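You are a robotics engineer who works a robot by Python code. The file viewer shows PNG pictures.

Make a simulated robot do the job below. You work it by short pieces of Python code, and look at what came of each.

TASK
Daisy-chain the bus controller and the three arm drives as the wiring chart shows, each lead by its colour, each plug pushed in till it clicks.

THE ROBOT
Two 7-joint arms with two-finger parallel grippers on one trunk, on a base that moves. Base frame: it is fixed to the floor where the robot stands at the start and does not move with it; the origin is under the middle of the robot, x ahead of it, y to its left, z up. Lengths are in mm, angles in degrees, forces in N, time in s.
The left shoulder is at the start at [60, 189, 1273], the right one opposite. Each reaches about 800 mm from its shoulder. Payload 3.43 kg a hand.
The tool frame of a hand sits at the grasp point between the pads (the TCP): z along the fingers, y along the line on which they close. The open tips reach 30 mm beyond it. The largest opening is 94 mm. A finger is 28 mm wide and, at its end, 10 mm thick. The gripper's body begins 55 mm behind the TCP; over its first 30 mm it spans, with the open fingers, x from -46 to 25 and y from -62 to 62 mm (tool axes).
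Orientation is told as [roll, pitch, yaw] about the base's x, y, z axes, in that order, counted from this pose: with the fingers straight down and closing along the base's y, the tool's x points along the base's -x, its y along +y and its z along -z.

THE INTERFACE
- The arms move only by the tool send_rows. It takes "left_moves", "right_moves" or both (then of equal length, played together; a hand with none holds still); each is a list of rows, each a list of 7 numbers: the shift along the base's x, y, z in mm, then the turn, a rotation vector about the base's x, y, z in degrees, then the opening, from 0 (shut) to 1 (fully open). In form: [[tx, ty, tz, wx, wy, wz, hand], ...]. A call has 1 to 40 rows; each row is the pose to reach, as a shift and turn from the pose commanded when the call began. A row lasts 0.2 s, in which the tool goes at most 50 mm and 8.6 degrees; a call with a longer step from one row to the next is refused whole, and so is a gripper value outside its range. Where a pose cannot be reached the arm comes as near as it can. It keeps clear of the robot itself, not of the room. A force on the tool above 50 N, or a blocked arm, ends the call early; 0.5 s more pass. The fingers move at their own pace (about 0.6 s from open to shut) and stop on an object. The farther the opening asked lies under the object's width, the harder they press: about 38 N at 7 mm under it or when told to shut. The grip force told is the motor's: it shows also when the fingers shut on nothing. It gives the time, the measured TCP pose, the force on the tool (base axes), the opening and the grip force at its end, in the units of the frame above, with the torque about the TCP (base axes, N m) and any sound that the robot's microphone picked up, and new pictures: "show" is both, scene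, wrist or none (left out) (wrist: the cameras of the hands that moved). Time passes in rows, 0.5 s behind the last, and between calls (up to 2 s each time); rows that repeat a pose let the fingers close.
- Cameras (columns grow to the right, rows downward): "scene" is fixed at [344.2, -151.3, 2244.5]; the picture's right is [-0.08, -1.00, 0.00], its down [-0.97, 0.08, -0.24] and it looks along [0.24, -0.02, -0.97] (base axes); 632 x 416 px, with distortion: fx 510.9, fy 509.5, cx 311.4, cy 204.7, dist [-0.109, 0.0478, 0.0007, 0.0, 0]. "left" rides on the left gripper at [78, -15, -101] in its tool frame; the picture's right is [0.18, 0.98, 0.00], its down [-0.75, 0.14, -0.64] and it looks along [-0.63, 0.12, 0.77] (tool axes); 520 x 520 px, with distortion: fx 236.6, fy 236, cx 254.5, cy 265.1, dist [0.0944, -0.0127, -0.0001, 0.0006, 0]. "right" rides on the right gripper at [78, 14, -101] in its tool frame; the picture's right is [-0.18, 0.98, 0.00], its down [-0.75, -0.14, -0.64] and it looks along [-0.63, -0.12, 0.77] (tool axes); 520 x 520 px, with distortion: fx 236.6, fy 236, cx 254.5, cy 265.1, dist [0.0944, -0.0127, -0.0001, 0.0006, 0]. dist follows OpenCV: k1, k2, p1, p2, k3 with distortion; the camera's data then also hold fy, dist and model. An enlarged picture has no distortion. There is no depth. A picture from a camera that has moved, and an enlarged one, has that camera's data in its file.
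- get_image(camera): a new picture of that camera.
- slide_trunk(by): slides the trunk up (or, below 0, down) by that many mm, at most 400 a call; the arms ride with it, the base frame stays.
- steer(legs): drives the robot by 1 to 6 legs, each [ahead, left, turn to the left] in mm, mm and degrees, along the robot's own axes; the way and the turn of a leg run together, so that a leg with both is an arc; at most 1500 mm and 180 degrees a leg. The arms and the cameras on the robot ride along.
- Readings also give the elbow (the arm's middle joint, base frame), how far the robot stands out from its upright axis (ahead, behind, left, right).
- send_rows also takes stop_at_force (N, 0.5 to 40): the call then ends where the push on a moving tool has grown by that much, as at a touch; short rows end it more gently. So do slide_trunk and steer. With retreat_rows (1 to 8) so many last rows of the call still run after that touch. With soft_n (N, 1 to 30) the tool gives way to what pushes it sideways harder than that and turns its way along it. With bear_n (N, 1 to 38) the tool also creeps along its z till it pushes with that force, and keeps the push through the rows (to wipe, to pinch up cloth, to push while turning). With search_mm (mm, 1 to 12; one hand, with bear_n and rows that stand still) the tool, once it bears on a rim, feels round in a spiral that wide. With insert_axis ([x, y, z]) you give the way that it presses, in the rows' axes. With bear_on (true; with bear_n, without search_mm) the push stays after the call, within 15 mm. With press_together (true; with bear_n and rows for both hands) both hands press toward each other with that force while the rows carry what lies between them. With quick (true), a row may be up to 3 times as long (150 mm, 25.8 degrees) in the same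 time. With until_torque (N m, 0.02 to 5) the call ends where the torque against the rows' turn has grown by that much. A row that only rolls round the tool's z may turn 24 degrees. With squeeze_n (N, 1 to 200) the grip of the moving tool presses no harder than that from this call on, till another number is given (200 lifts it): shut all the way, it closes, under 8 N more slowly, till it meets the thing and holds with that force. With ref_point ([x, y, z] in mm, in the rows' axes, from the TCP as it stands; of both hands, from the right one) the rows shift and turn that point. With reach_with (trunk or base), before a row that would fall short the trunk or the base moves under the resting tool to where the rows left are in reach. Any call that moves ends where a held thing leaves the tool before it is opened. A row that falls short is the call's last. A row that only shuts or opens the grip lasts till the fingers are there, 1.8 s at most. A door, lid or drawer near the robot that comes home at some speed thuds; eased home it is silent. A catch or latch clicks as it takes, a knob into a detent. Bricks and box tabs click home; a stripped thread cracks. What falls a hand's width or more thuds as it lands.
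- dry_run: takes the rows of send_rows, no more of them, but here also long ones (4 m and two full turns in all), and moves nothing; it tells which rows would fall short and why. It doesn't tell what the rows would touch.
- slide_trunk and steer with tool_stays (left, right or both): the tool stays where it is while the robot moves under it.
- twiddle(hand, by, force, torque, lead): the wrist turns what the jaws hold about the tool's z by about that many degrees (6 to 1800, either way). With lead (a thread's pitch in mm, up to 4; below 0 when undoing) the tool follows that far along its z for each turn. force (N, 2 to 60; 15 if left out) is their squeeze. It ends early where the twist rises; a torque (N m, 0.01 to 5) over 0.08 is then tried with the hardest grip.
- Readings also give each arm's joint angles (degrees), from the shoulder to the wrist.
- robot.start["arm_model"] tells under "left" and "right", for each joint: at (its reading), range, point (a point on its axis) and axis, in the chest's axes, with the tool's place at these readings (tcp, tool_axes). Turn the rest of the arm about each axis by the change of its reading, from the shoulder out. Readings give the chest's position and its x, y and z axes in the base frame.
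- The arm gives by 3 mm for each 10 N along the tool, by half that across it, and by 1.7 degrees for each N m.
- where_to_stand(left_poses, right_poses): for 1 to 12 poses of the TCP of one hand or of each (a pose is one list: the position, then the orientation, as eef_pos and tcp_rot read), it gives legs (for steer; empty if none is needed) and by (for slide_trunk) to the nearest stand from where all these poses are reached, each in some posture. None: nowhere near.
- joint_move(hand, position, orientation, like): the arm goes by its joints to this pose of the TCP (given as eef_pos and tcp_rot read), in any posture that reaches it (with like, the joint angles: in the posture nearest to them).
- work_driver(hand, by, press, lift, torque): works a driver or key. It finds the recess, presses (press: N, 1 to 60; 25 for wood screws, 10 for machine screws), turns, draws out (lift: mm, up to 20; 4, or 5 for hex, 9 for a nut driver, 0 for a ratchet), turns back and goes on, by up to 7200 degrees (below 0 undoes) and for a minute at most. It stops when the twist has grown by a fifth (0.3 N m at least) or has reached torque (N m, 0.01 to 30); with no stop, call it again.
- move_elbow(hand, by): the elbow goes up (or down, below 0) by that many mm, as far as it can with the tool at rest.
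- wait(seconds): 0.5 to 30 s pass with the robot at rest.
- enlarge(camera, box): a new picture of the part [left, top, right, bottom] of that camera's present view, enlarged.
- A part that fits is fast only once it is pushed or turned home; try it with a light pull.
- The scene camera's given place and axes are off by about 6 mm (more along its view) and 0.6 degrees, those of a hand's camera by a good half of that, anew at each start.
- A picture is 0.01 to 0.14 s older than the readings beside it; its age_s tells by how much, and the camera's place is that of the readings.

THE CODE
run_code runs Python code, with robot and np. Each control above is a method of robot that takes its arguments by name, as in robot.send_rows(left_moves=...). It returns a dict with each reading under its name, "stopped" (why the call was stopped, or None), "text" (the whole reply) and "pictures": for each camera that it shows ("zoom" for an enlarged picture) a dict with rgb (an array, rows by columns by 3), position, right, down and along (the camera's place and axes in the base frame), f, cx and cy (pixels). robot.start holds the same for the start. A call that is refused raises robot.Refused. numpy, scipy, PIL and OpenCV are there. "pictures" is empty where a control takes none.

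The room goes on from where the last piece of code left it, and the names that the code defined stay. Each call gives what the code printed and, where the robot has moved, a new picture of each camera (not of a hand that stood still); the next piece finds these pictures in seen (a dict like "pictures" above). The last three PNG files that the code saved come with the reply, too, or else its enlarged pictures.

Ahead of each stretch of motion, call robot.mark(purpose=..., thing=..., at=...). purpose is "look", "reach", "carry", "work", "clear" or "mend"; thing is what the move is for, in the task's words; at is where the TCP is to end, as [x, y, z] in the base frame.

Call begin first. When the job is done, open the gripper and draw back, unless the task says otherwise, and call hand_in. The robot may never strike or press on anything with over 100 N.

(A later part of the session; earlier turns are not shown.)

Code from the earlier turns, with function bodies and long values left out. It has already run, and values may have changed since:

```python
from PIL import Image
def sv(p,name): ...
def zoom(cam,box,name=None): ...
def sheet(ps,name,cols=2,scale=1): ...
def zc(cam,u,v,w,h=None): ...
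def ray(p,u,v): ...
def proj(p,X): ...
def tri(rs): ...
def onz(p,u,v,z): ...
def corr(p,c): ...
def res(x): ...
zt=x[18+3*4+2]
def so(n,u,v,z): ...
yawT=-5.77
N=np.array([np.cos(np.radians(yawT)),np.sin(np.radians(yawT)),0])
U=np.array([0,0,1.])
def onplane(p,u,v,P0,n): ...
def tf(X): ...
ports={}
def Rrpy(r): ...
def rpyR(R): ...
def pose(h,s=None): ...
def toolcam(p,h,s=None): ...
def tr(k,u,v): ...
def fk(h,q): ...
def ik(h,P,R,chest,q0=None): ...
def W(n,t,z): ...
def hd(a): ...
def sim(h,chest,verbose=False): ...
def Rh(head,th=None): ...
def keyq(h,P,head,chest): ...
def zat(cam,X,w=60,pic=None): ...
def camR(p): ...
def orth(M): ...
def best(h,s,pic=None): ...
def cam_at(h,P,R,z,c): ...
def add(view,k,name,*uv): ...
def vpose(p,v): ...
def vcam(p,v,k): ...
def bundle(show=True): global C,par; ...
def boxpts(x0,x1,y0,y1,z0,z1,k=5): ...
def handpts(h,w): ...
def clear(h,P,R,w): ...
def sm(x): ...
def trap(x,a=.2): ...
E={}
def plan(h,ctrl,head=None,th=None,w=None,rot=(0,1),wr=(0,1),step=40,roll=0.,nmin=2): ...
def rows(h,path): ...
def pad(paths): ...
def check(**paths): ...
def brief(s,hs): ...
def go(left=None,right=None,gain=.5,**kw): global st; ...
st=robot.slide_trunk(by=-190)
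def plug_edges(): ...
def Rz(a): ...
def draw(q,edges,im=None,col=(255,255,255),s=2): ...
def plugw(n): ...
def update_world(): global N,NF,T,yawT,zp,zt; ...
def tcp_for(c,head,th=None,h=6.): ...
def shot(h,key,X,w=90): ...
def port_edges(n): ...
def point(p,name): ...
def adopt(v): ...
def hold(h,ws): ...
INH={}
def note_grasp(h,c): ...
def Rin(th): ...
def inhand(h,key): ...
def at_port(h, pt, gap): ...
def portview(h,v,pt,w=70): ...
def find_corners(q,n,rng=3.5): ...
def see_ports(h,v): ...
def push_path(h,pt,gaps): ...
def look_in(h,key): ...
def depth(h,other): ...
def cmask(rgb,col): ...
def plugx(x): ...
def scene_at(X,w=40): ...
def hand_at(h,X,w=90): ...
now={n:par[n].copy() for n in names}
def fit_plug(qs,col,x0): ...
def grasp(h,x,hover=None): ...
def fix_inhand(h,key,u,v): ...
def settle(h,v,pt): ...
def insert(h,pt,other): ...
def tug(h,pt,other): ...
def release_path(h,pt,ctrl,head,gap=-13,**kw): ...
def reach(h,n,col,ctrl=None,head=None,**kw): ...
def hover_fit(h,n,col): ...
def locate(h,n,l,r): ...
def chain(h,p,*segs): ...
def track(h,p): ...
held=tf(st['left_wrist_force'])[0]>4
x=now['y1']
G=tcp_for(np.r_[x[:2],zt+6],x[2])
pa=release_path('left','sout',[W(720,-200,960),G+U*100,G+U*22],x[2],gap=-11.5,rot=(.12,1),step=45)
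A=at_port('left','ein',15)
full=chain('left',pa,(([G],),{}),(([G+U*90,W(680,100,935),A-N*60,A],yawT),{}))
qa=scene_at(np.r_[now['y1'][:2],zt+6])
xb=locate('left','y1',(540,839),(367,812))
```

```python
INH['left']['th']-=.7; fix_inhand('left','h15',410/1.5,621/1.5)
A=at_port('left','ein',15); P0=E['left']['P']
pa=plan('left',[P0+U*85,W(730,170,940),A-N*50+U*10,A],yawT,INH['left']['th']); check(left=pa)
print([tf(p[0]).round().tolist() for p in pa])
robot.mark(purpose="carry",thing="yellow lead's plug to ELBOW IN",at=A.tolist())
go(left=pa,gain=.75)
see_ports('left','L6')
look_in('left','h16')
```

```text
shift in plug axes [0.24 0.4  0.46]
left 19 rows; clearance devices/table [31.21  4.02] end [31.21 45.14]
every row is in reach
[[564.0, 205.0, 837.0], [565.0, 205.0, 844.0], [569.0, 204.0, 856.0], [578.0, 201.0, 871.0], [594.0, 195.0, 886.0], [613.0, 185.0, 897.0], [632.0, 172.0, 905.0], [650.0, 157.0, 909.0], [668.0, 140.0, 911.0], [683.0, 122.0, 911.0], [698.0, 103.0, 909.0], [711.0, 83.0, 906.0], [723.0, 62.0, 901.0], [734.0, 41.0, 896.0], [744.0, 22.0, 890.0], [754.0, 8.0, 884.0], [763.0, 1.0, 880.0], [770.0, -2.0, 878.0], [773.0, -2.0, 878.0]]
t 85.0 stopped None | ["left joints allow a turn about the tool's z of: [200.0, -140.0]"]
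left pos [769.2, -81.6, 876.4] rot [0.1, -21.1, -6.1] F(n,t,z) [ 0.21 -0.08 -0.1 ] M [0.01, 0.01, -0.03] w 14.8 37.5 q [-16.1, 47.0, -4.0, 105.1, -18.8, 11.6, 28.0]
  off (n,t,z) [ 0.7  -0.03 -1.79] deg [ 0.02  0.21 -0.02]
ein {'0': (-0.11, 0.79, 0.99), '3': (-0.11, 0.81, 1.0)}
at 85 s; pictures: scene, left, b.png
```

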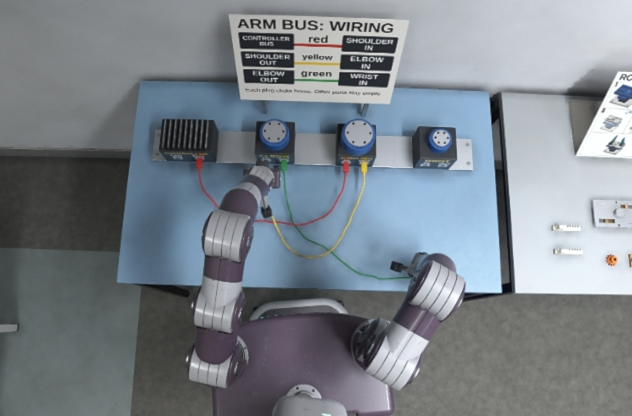

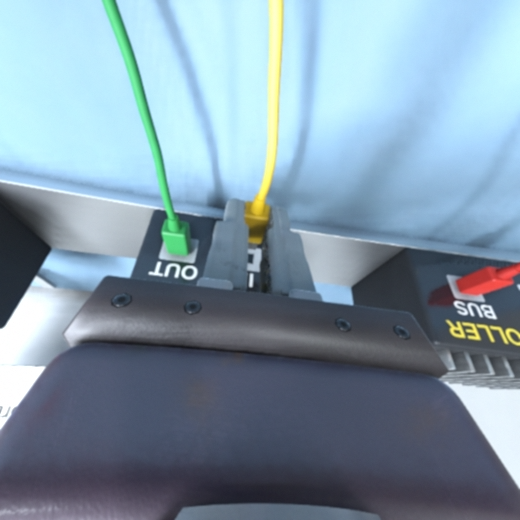

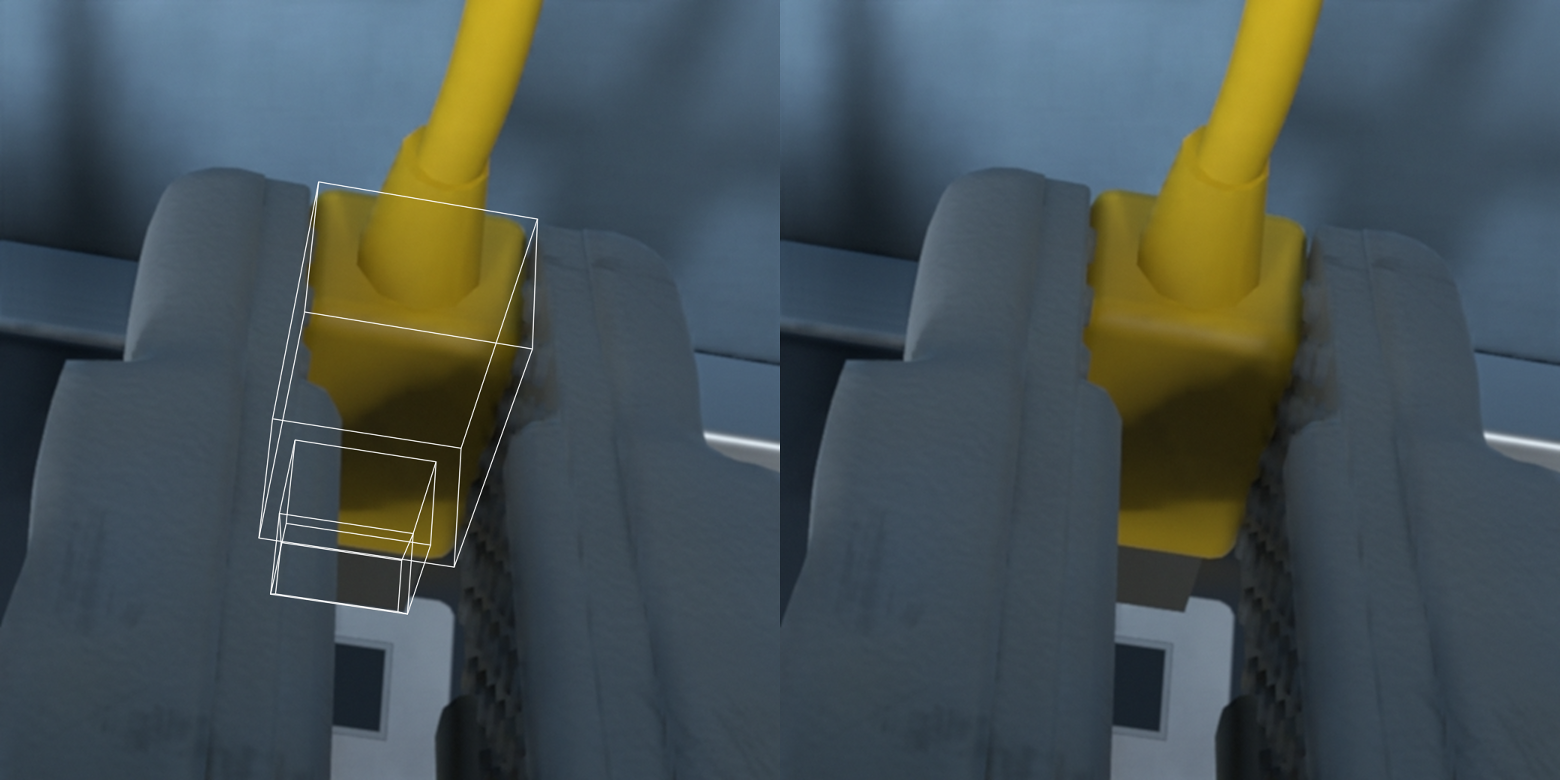

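```python
settle('left','L6','ein'); fix_inhand('left','h16',406/1.5,612/1.5); print(INH['left'])
def tug(h,pt,other):
    go(**{h:push_path(h,pt,[-14,-10.3])},gain=0); depth(h,other)
THING="yellow plug into ELBOW IN"
if insert('left','ein','eout'): tug('left','ein','eout')
look_in('left','h17')
```

```text
moved est [-0.29  0.05 -0.5 ] vs reading [-0.47  0.05 -0.05] [ -0.01 -21.14  -5.95] [827.82  -5.94 849.6 ] 799.6500234636036 [ 0.11  4.17 -3.59 -0.26  0.06  0.19]
to go [14.79 -0.04  1.93]
[('ein.0', [0.0, -0.1]), ('ein.3', [0.0, -0.0])]
shift in plug axes [-0.06  0.02 -0.1 ]
{'c': array([-1.9 ,  0.41, 31.15]), 'th': np.float64(21.30520056174306)}
t 87.7 stopped None | ["left joints allow a turn about the tool's z of: [190.0, -150.0]", 'heard: snap']
left pos [797.8, -86.4, 878.9] rot [0.1, -20.5, -6.1] F(n,t,z) [-8.85 -0.02 -4.1 ] M [0.03, 0.38, 0.03] w 14.8 37.8 q [-15.4, 51.7, -6.3, 97.0, -11.6, 17.7, 20.0]
  off (n,t,z) [-3.77 -0.68  0.11] deg [ 0.21  0.85 -0.03]
body front to face (reading) -1.3003738671206975 corner shift None
t 88.4 stopped None | ["left joints allow a turn about the tool's z of: [190.0, -150.0]"]
left pos [796.9, -84.6, 877.8] rot [0.1, -21.6, -6.1] F(n,t,z) [ 5.96 -1.19 -4.5 ] M [-0.03, -0.04, -0.02] w 14.8 38.1 q [-15.4, 50.6, -5.6, 98.7, -13.7, 15.2, 22.0]
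  off (n,t,z) [ 4.4   0.39 -0.23] deg [ 0.01 -0.27 -0.02]
body front to face (reading) -1.8310739826322333 corner shift None
at 88 s; pictures: scene, left, b.png
```

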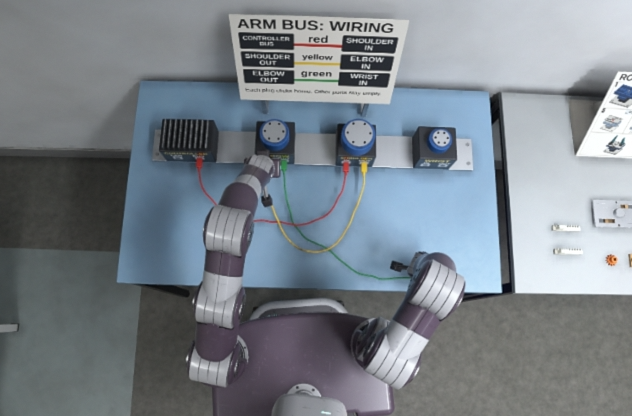

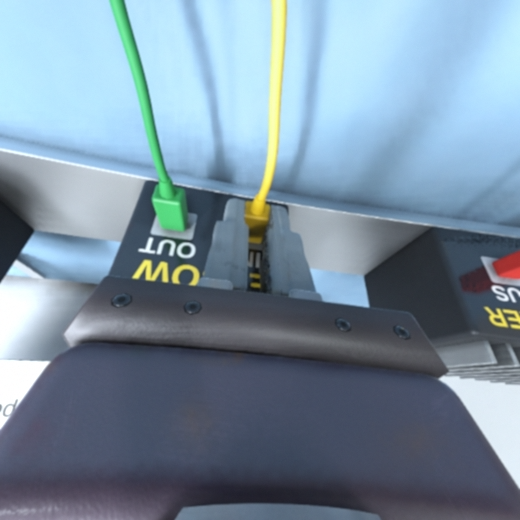

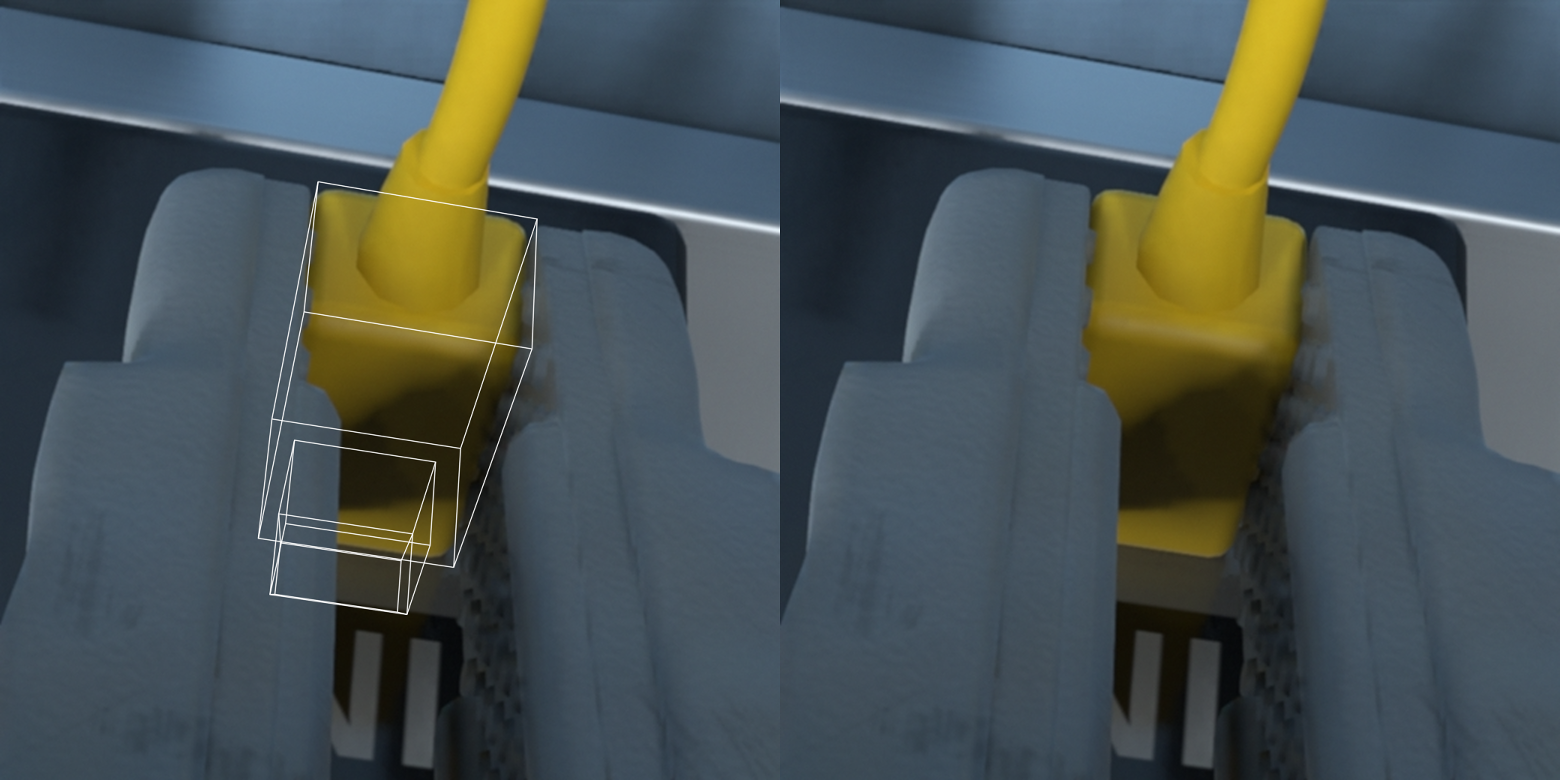

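```python
Wt=W(680,60,1000)
pa=release_path('left','ein',[Wt],yawT,gap=-12.5,th=5,w=94,rot=(.3,1),wr=(.4,1)); check(left=pa)
robot.mark(purpose="clear",thing="yellow plug in ELBOW IN",at=Wt.tolist())
go(left=pa)
pic=robot.get_image(camera='right')['pictures']['right']; Pm,Rm=best('right',st,pic); print(Pm,E['right']['Pm'],E['right']['P'],st['right_joint angles'])
E['right']['Pm']=(Pm+E['right']['Pm'])/2
xb=hover_fit('right','g2','g'); sv(zoom('scene',[180,145,450,295]),'c.png')
```

```text
left 9 rows; clearance devices/table [ 3.64 45.25] end [141.65 169.24]
every row is in reach
t 90.8 stopped None | ["left joints allow a turn about the tool's z of: [170.0, -170.0]"]
left pos [680.7, -9.8, 1005.1] rot [-0.1, -5.4, -6.3] F(n,t,z) [ 0.31 -0.07  0.6 ] M [-0.01, -0.01, 0.03] w 93.8 0.1 q [-7.9, 26.2, -8.7, 114.1, -0.1, 42.9, 1.8]
  off (n,t,z) [-1.71  0.39  3.99] deg [-0.12 -0.39 -0.32]
[ 451.02 -528.35  858.85] [ 450.6  -527.1   857.76] [ 450.95 -527.76  858.11] [34.3, -7.0, 58.4, 118.5, -92.0, 19.5, 152.7]
plug [ 449.06 -543.88  -98.37] table frame [ 502.96 -494.46] -92.4 median res 0.09
vs scene [-1.29 -1.01 -1.15]
at 91 s; pictures: scene, left, a.png, c.png
```

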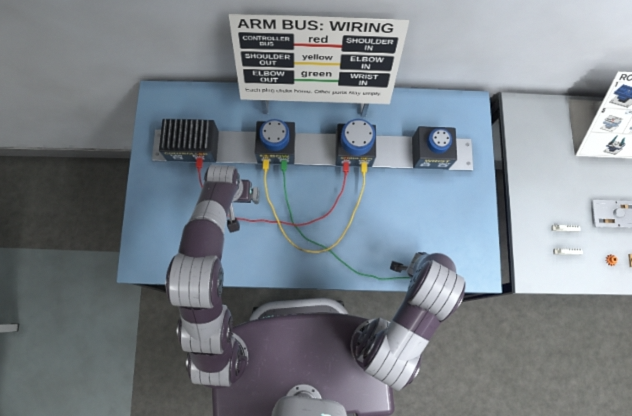

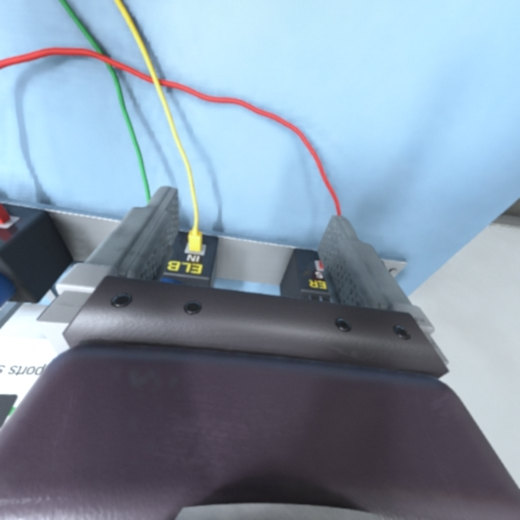

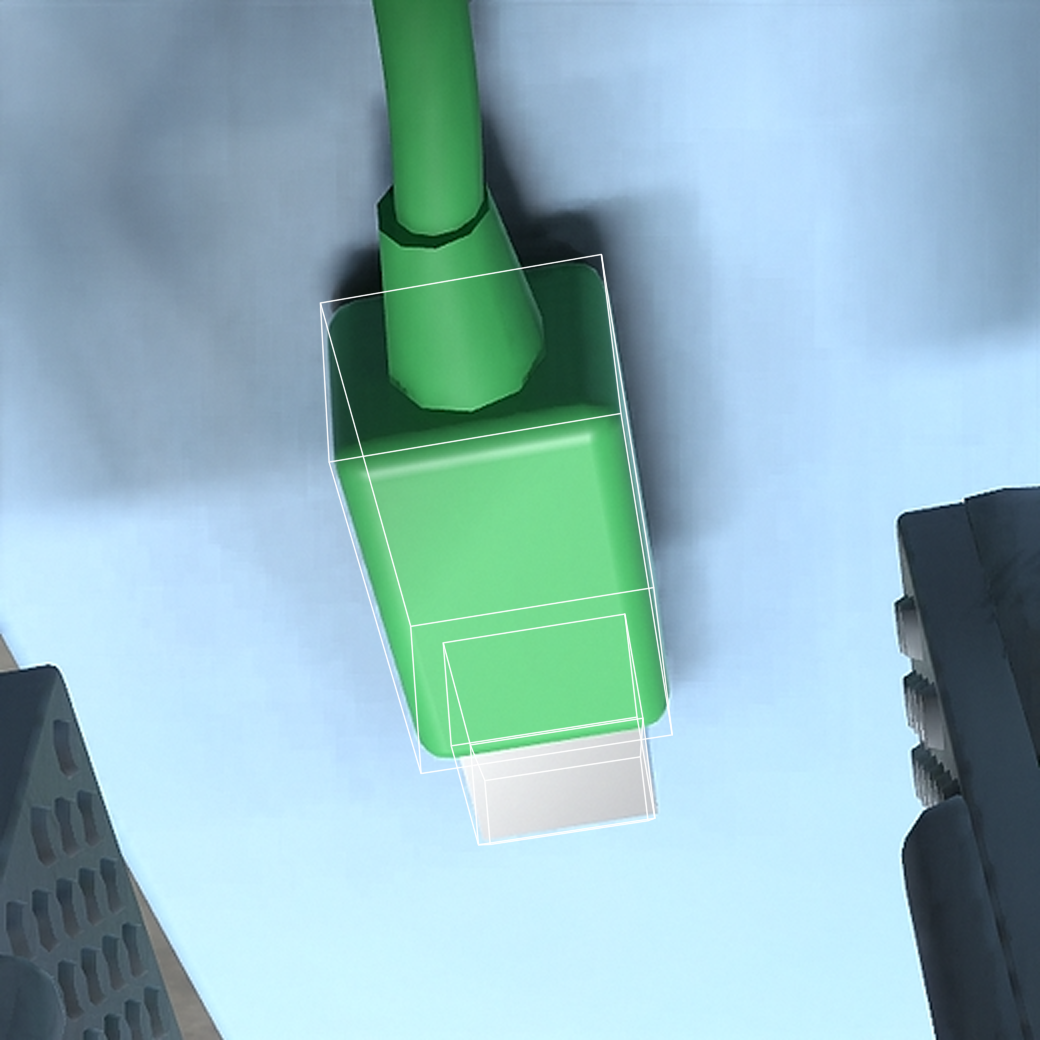

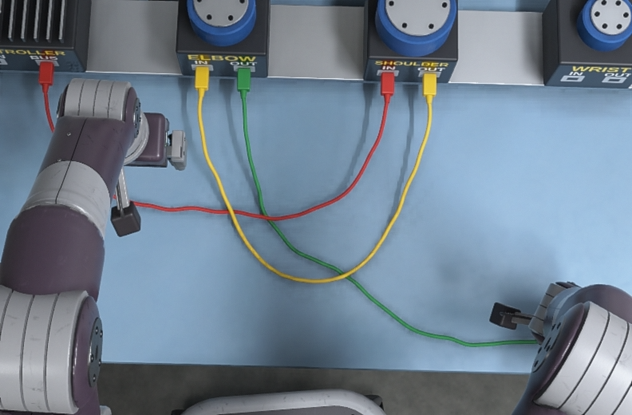

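```python
xb=locate('right','g2',(657,813),(482,839)); xb[2]=-98
grasp('right',xb); look_in('right','h18')
A=at_port('right','win',15); P0=E['right']['P']
for rot in[(0,1),(.3,1)]:
    pa=plan('right',[P0+U*70+N*20,A-N*70+U*35,A],yawT,rot=rot); check(right=pa); track('right',pa)
```

```text
hand vs reading [ 0.61  0.05 -0.36] plug [-0.48 -0.05 -0.82] cost 1.3
t 93.1 stopped None | ["right joints allow a turn about the tool's z of: [30.0, -360.0]"]
right pos [450.3, -530.0, 833.7] rot [-0.4, -22.1, -97.9] F(n,t,z) [-0.29 -0.13 -0.1 ] M [0.01, 0.04, -0.01] w 14.8 38.1 q [34.4, -6.2, 65.8, 111.8, -94.5, 19.9, 156.4]
  off (n,t,z) [-1.15 -0.19 -0.12] deg [-0.05  0.29 -0.11]
in hand {'c': array([-1.57,  0.  , 31.43]), 'th': np.float64(22.00889017122942)}
right 14 rows; clearance devices/table [31.02  5.28] end [31.02 45.44]
right hand would fall short: row 10 (row 10: the arm can't take that pose from this posture; short by 5.0 mm and 1.0 degrees; another posture of the arm reaches the last pose; with reach_with the robot looks for a place from which the rows are in reach)
0 [ 505. -480.  838.] -96 [ 35.  -7.  66. 112. -96.  19. 155.] 0.0
1 [ 511. -480.  849.] -91 [ 36.  -8.  64. 114. -98.  18. 152.] 0.0
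2 [ 525. -479.  863.] -83 [  35.   -8.   59.  117. -100.   16.  146.] 0.0
3 [ 548. -477.  877.] -75 [  34.   -5.   52.  119. -100.   15.  140.] 0.0
4 [ 574. -474.  887.] -67 [  32.   -1.   46.  119. -100.   13.  134.] 0.0
5 [ 601. -472.  893.] -60 [  31.    4.   39.  119. -101.   11.  128.] 0.0
6 [ 629. -470.  896.] -52 [  30.    9.   33.  119. -101.    8.  122.] 0.0
7 [ 656. -467.  898.] -44 [  29.   16.   25.  119. -102.    6.  116.] 0.0
8 [ 684. -465.  898.] -36 [  29.   25.   13.  121. -102.    3.  109.] 0.0
9 [ 712. -463.  895.] -29 [  29.   40.  -10.  128. -105.    0.  105.] 0.8
10 [ 739. -462.  890.] -21 [  28.   44.  -12.  123. -141.   -4.  134.] 0.2
11 [ 758. -461.  884.] -13 [  29.   47.  -13.  118. -137.   -8.  123.] 0.0
12 [ 769. -461.  880.] -8 [  29.   50.  -13.  115. -136.  -11.  117.] 0.0
13 [ 773. -461.  878.] -6 [  29.   50.  -13.  114. -136.  -12.  115.] 0.0
right 19 rows; clearance devices/table [31.02  3.56] end [31.02 45.44]
every row is in reach
0 [ 505. -480.  836.] -98 [ 35.  -6.  65. 112. -95.  20. 156.] 0.0
1 [ 507. -480.  842.] -98 [ 35.  -5.  63. 113. -93.  20. 155.] 0.0
2 [ 513. -480.  851.] -98 [ 34.  -4.  58. 115. -90.  20. 152.] 0.0
3 [ 524. -479.  862.] -98 [ 32.  -1.  52. 118. -85.  20. 149.] 0.0
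4 [ 540. -478.  873.] -98 [ 30.   3.  45. 119. -79.  21. 144.] 0.0
5 [ 558. -476.  881.] -98 [ 28.   7.  39. 119. -72.  22. 139.] 0.0
6 [ 578. -474.  888.] -95 [ 27.   9.  35. 119. -69.  22. 133.] 0.0
7 [ 598. -472.  892.] -87 [ 26.  11.  32. 119. -69.  21. 128.] 0.0
8 [ 618. -470.  895.] -79 [ 25.  13.  30. 118. -71.  19. 122.] 0.0
9 [ 639. -469.  897.] -71 [ 25.  15.  27. 117. -72.  16. 115.] 0.0
10 [ 659. -467.  898.] -63 [ 25.  18.  23. 117. -73.  14. 108.] 0.0
11 [ 680. -465.  898.] -55 [ 25.  22.  19. 116. -73.  11. 100.] 0.0
12 [ 700. -464.  896.] -47 [ 25.  28.  12. 117. -71.   8.  90.] 0.0
13 [ 721. -463.  894.] -39 [ 26.  36.   1. 120. -62.   5.  73.] 0.1
14 [ 740. -462.  890.] -30 [ 26.  42.  -8. 120. -25.   4.  28.] 0.2
15 [ 754. -461.  885.] -22 [ 27.  37.   7. 109.  17.   6. -21.] 0.1
16 [ 765. -461.  882.] -14 [ 28.  34.  15. 101.  31.  10. -44.] 0.0
17 [ 771. -461.  879.] -8 [ 29.  34.  18.  97.  36.  13. -55.] 0.0
18 [ 773. -461.  878.] -6 [ 29.  34.  19.  95.  37.  14. -58.] 0.0
at 93 s; pictures: scene, right, b.png
```

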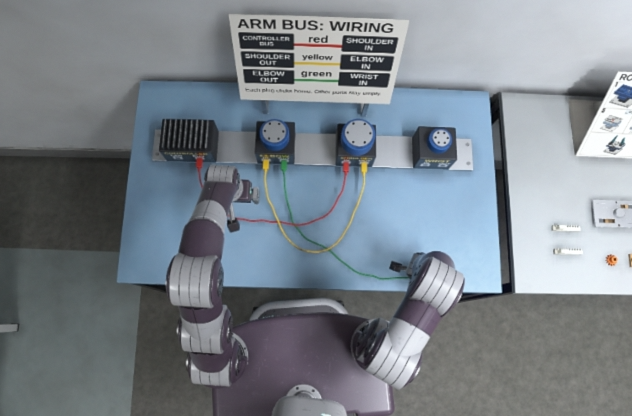

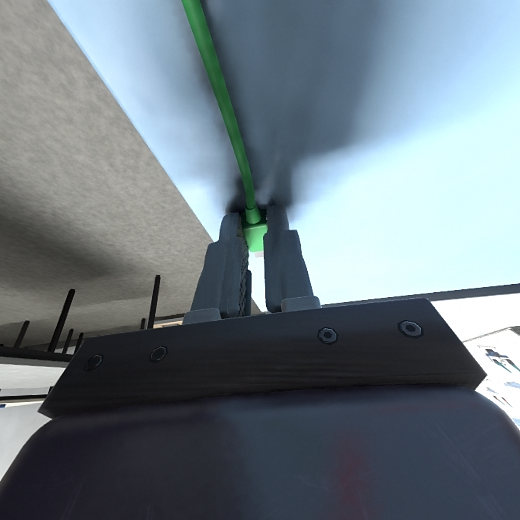

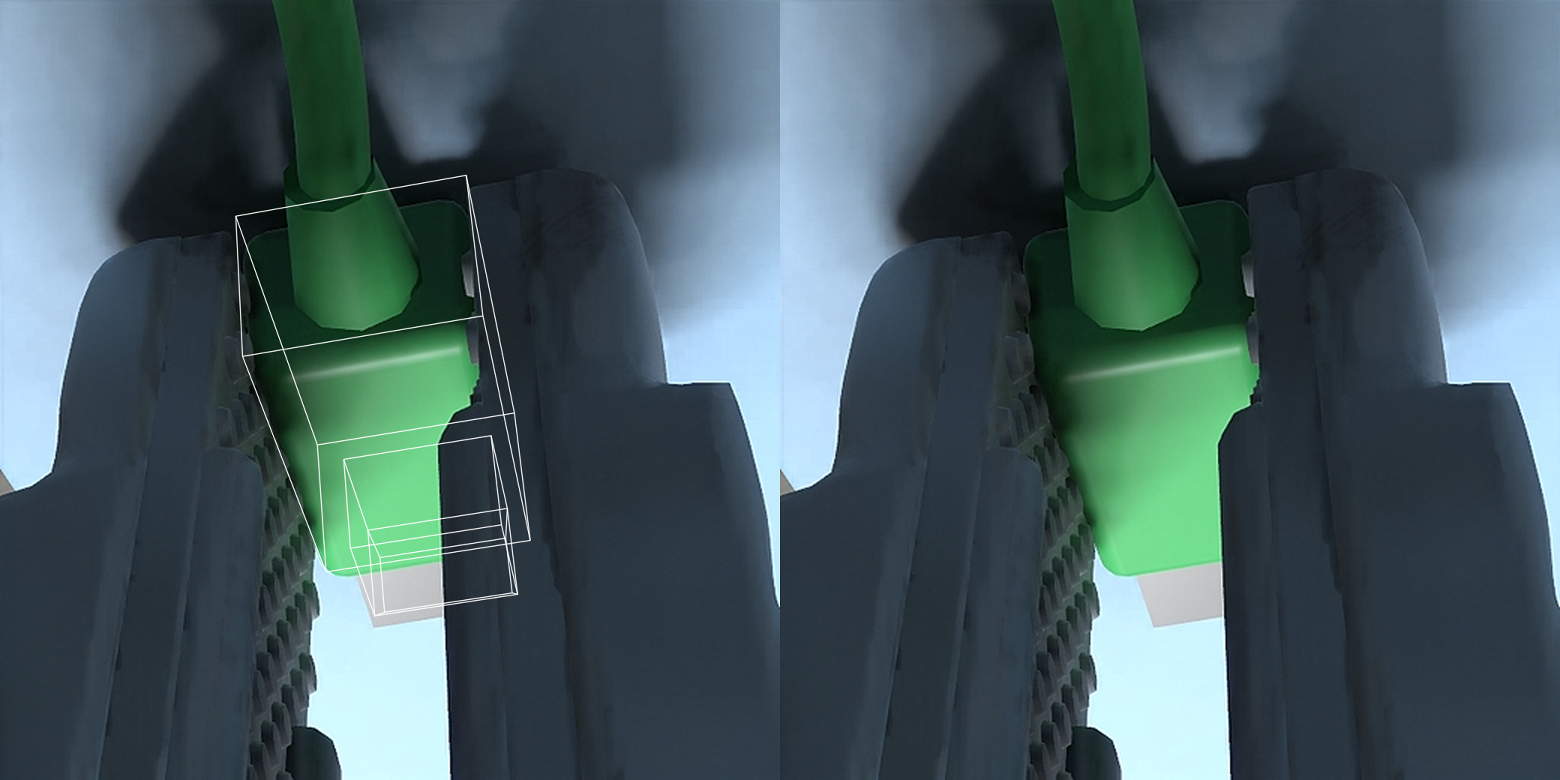

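```python
INH['right']['th']-=.5; fix_inhand('right','h18',374/1.5,627/1.5)
A=at_port('right','win',15); P0=E['right']['P']
pa=plan('right',[P0+U*75+N*20,A-N*60+U*50,A],yawT,INH['right']['th'],rot=(.25,1))
n_=len(pa); pb=[]
for i,(P,R,w,a) in enumerate(pa):
    u=(i+1)/n_; r=rpyR(R); r[1]+=9*(sm(u/.68) if u<.68 else sm((1-u)/.32)); pb.append((P,Rrpy(r),w,a))
check(right=pb+push_path('right','win',[0,-18.5])); track('right',pb)
```

```text
shift in plug axes [ 0.39 -0.23  0.7 ]
right 20 rows; clearance devices/table [-2.15  3.86] end [-2.15 44.87]
every row is in reach
0 [ 505. -480.  837.] -98 [ 35.  -6.  65. 112. -94.  19. 156.] 0.0
1 [ 507. -480.  843.] -98 [ 35.  -5.  62. 114. -92.  19. 154.] 0.0
2 [ 514. -480.  854.] -98 [ 35.  -2.  55. 117. -88.  18. 150.] 0.0
3 [ 526. -479.  866.] -98 [ 34.   2.  47. 120. -82.  18. 145.] 0.0
4 [ 544. -477.  878.] -98 [ 32.   7.  36. 123. -74.  18. 137.] 0.0
5 [ 564. -476.  888.] -94 [ 31.  12.  28. 125. -67.  17. 127.] 0.0
6 [ 585. -474.  895.] -86 [ 31.  16.  20. 127. -61.  16. 114.] 0.0
7 [ 606. -472.  900.] -78 [ 30.  21.  12. 128. -53.  14.  99.] 0.0
8 [ 628. -470.  903.] -70 [ 29.  25.   6. 127. -42.  14.  81.] 0.0
9 [ 650. -468.  905.] -62 [ 29.  29.   2. 125. -31.  14.  63.] 0.0
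10 [ 673. -466.  906.] -54 [ 28.  32.  -0. 122. -21.  16.  46.] 0.0
11 [ 695. -464.  904.] -46 [ 28.  35.  -2. 119. -14.  17.  31.] 0.0
12 [ 717. -463.  901.] -38 [ 27.  37.  -3. 115.  -8.  18.  18.] 0.0
13 [ 738. -462.  896.] -30 [ 27.  40.  -3. 112.  -3.  17.   6.] 0.0
14 [ 754. -461.  889.] -22 [ 27.  42.  -3. 110.   6.  14. -11.] 0.0
15 [ 764. -460.  883.] -14 [ 28.  42.  -0. 107.  21.  13. -33.] 0.0
16 [ 771. -460.  879.] -8 [ 29.  41.   4. 104.  34.  13. -53.] 0.0
17 [ 772. -460.  878.] -6 [ 29.  41.   6. 103.  39.  13. -60.] 0.0
at 93 s; pictures: scene
```

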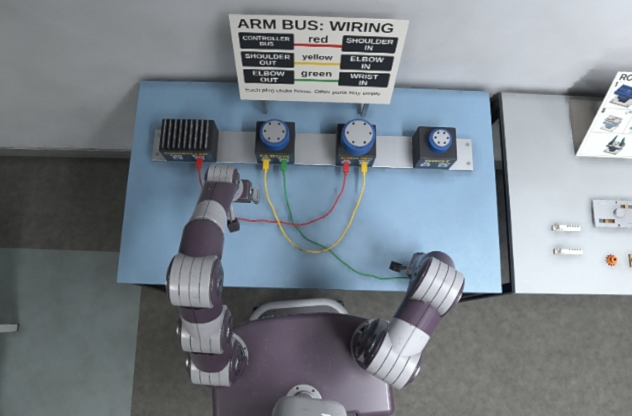

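```python
check(right=pb)
robot.mark(purpose="carry",thing="green lead's plug to WRIST IN",at=A.tolist())
go(right=pb,gain=.75)
see_ports('right','R9')
look_in('right','h19')
```

```text
right 18 rows; clearance devices/table [31.35  3.86] end [31.35 44.87]
every row is in reach
t 97.7 stopped None | ["right joints allow a turn about the tool's z of: [230.0, -120.0]"]
right pos [719.6, -539.1, 878.6] rot [0.2, -21.4, -6.2] F(n,t,z) [ 0.75 -0.42  0.4 ] M [0.02, 0.02, -0.01] w 14.8 38.2 q [28.9, 43.5, -1.0, 107.6, 40.1, 12.8, -60.8]
  off (n,t,z) [-0.47 -0.85  0.79] deg [ 0.18  0.09 -0.26]
win {'1': (0.11, 0.29, 0.99)}
wout {'2': (0.21, 0.31, 1.0)}
at 98 s; pictures: scene, right, b.png
```

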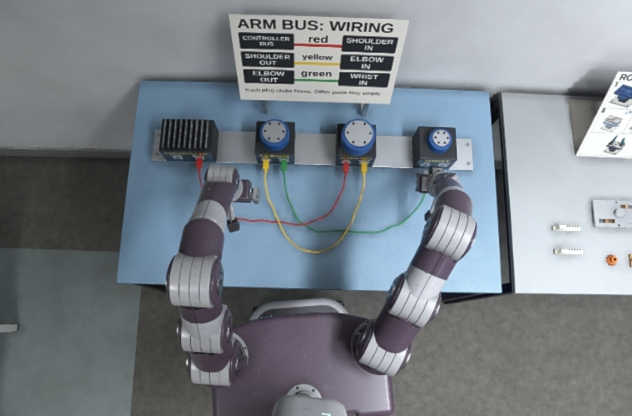

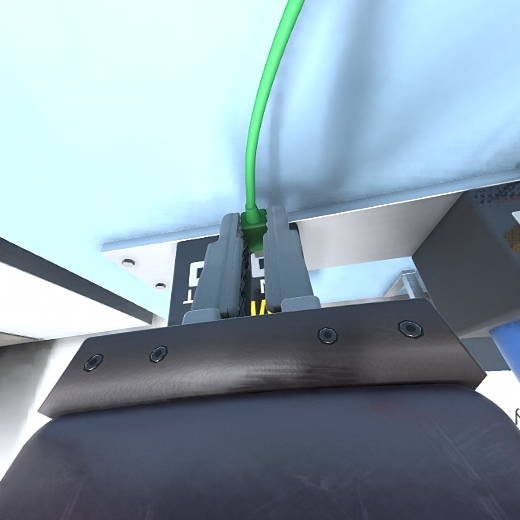

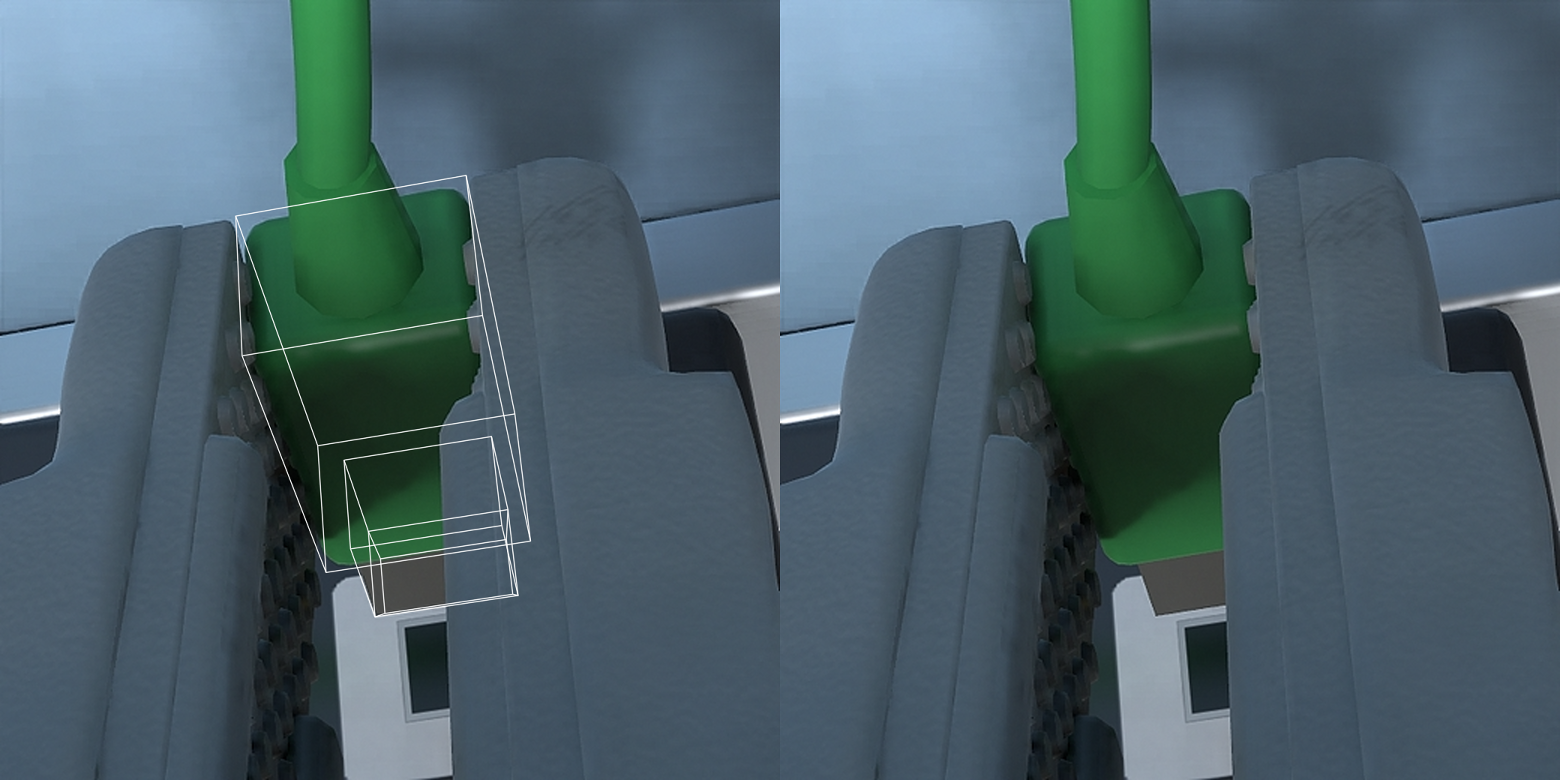

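```python
add('R9','h19','win.2',(404/1.5,628/1.5))
settle('right','R9','win'); fix_inhand('right','h19',376/1.5,615/1.5); print(INH['right'])
THING="green plug into WRIST IN"
if insert('right','win','wout'): tug('right','win','wout')
look_in('right','h20')
```

```text
moved est [-0.27 -0.04 -0.11] vs reading [-0.15  0.17 -0.31] [  0.12 -21.43  -6.18] [827.81  -5.94 849.63] 799.6733079319255 [-0.24 -1.22  3.95 -0.09 -0.57  0.25]
to go [15.67  0.68 -0.45]
[('win.1', [-0.2, 0.3]), ('wout.2', [-0.0, 0.2]), ('win.2', [0.5, -0.9])]
shift in plug axes [-0.03  0.05 -0.07]
{'c': array([-2.14, -0.18, 30.96]), 'th': np.float64(21.50889017122942)}
t 100.5 stopped None | ["right joints allow a turn about the tool's z of: [220.0, -120.0]", 'heard: snap']
right pos [748.9, -542.2, 878.5] rot [-0.3, -20.9, -6.0] F(n,t,z) [-13.68  -5.75   2.1 ] M [-0.1, 0.31, -0.12] w 14.8 37.6 q [26.8, 48.9, -4.5, 101.1, 26.0, 16.5, -44.9]
  off (n,t,z) [-4.73 -0.93  0.54] deg [-0.16  0.66 -0.27]
body front to face (reading) -0.45226961440278046 corner shift [-1.6  0.2]
t 101.2 stopped None | ["right joints allow a turn about the tool's z of: [220.0, -120.0]"]
right pos [748.5, -542.2, 878.1] rot [-0.4, -21.7, -5.8] F(n,t,z) [ 2.73 -4.04 -0.6 ] M [-0.13, -0.03, -0.08] w 14.8 38.4 q [27.1, 47.8, -3.7, 102.3, 30.0, 15.1, -49.2]
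  off (n,t,z) [ 2.74 -1.18  0.65] deg [-0.24 -0.16 -0.07]
body front to face (reading) -0.13325789319264914 corner shift [-1.8   0.55]
at 101 s; pictures: scene, right, b.png
```

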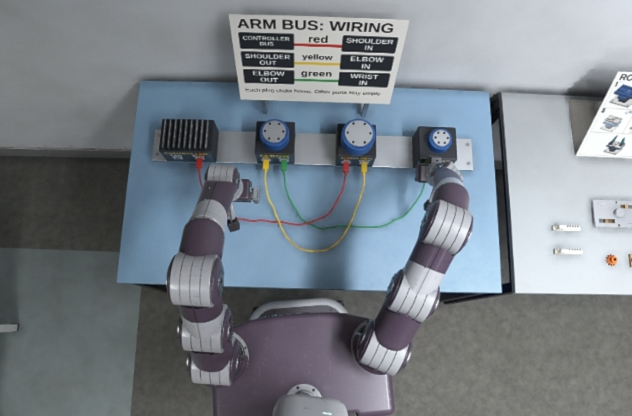

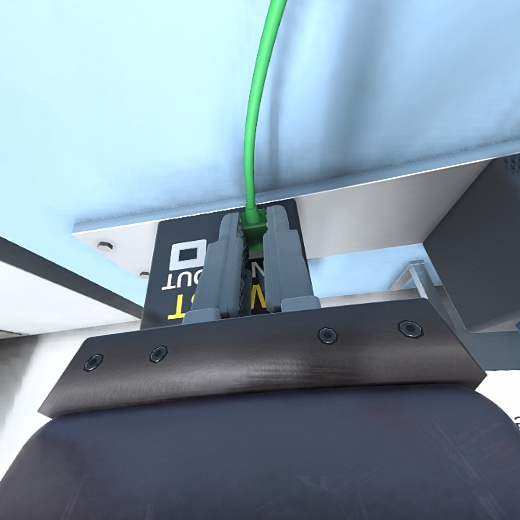

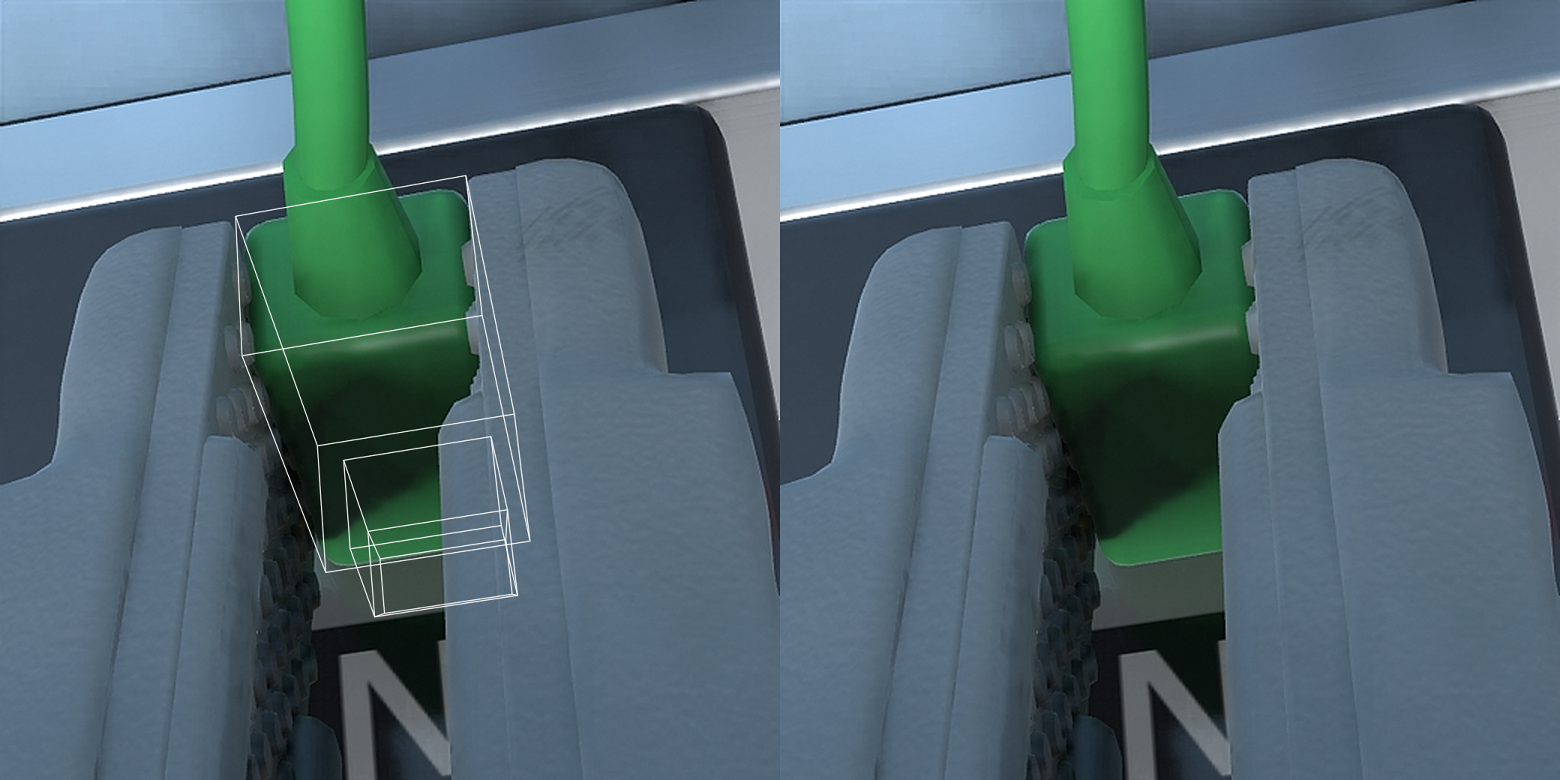

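```python
go(right=push_path('right','win',[-8.9]),gain=0); depth('right','wout')
if tf(st['right_wrist_force'])[0]>4:
    Wt=W(680,-480,1000)
    pa=release_path('right','win',[Wt],yawT,gap=-11.5,th=5,w=94,rot=(.25,1),wr=(.4,1)); check(right=pa)
    robot.mark(purpose="clear",thing="green plug in WRIST IN",at=Wt.tolist())
    go(right=pa)
ims=[]
for n in ['bus','ein','eout','sin','sout','win']:
    q=scene_at(ports[n]-N*10,44); ims.append(draw(q,plug_edges()[:12]@Rz(yawT).T+ports[n]-N*13.3,s=1))
sheet(ims,'a.png'); sv(zoom('scene',[130,5,500,275]),'b.png')
```

```text
t 101.6 stopped None | ["right joints allow a turn about the tool's z of: [220.0, -120.0]"]
right pos [747.3, -541.4, 876.4] rot [-0.3, -21.9, -5.7] F(n,t,z) [ 7.29 -2.46 -0.8 ] M [-0.05, -0.15, -0.06] w 14.8 37.9 q [27.3, 47.4, -3.4, 102.6, 31.6, 14.7, -51.0]
  off (n,t,z) [ 3.68 -0.66 -0.74] deg [-0.34 -0.35  0.01]
body front to face (reading) 0.23144700764589743 corner shift [-1.45 -0.9 ]
right 8 rows; clearance devices/table [ 4.81 44.94] end [148.13 169.22]
every row is in reach
t 103.6 stopped None | ["right joints allow a turn about the tool's z of: [200.0, -140.0]"]
right pos [625.6, -548.0, 1002.0] rot [-0.1, -5.1, -5.8] F(n,t,z) [-0.5   0.95 -0.6 ] M [0.02, -0.03, 0.03] w 93.9 0.0 q [33.5, 27.2, -8.6, 112.6, 3.3, 44.0, -30.3]
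  off (n,t,z) [-0.92 -0.68  1.94] deg [-0.09 -0.1   0.11]
at 104 s; pictures: scene, right, a.png, b.png
```

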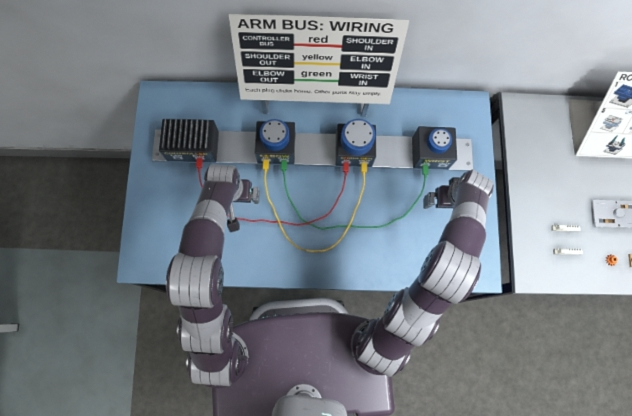

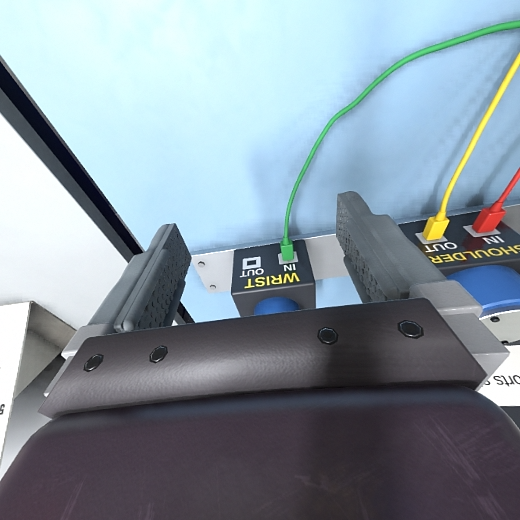

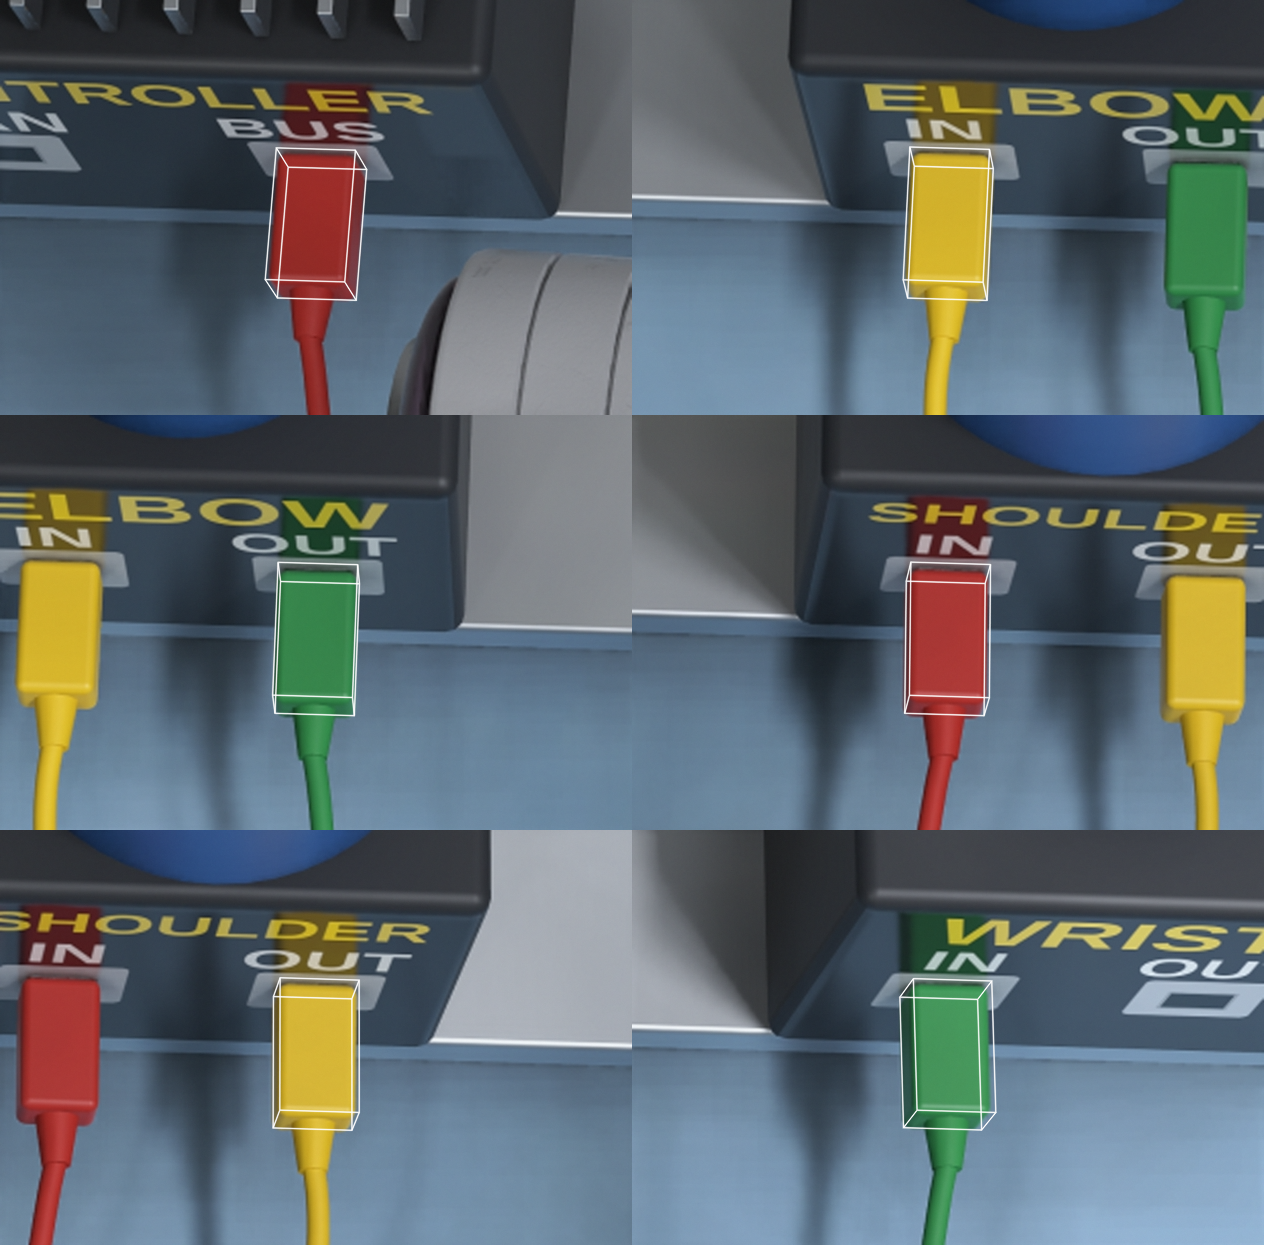

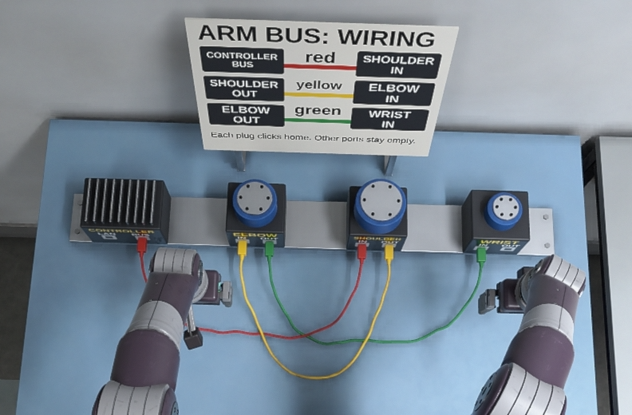

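Request:
hand_in()

```text
Handed in.
```

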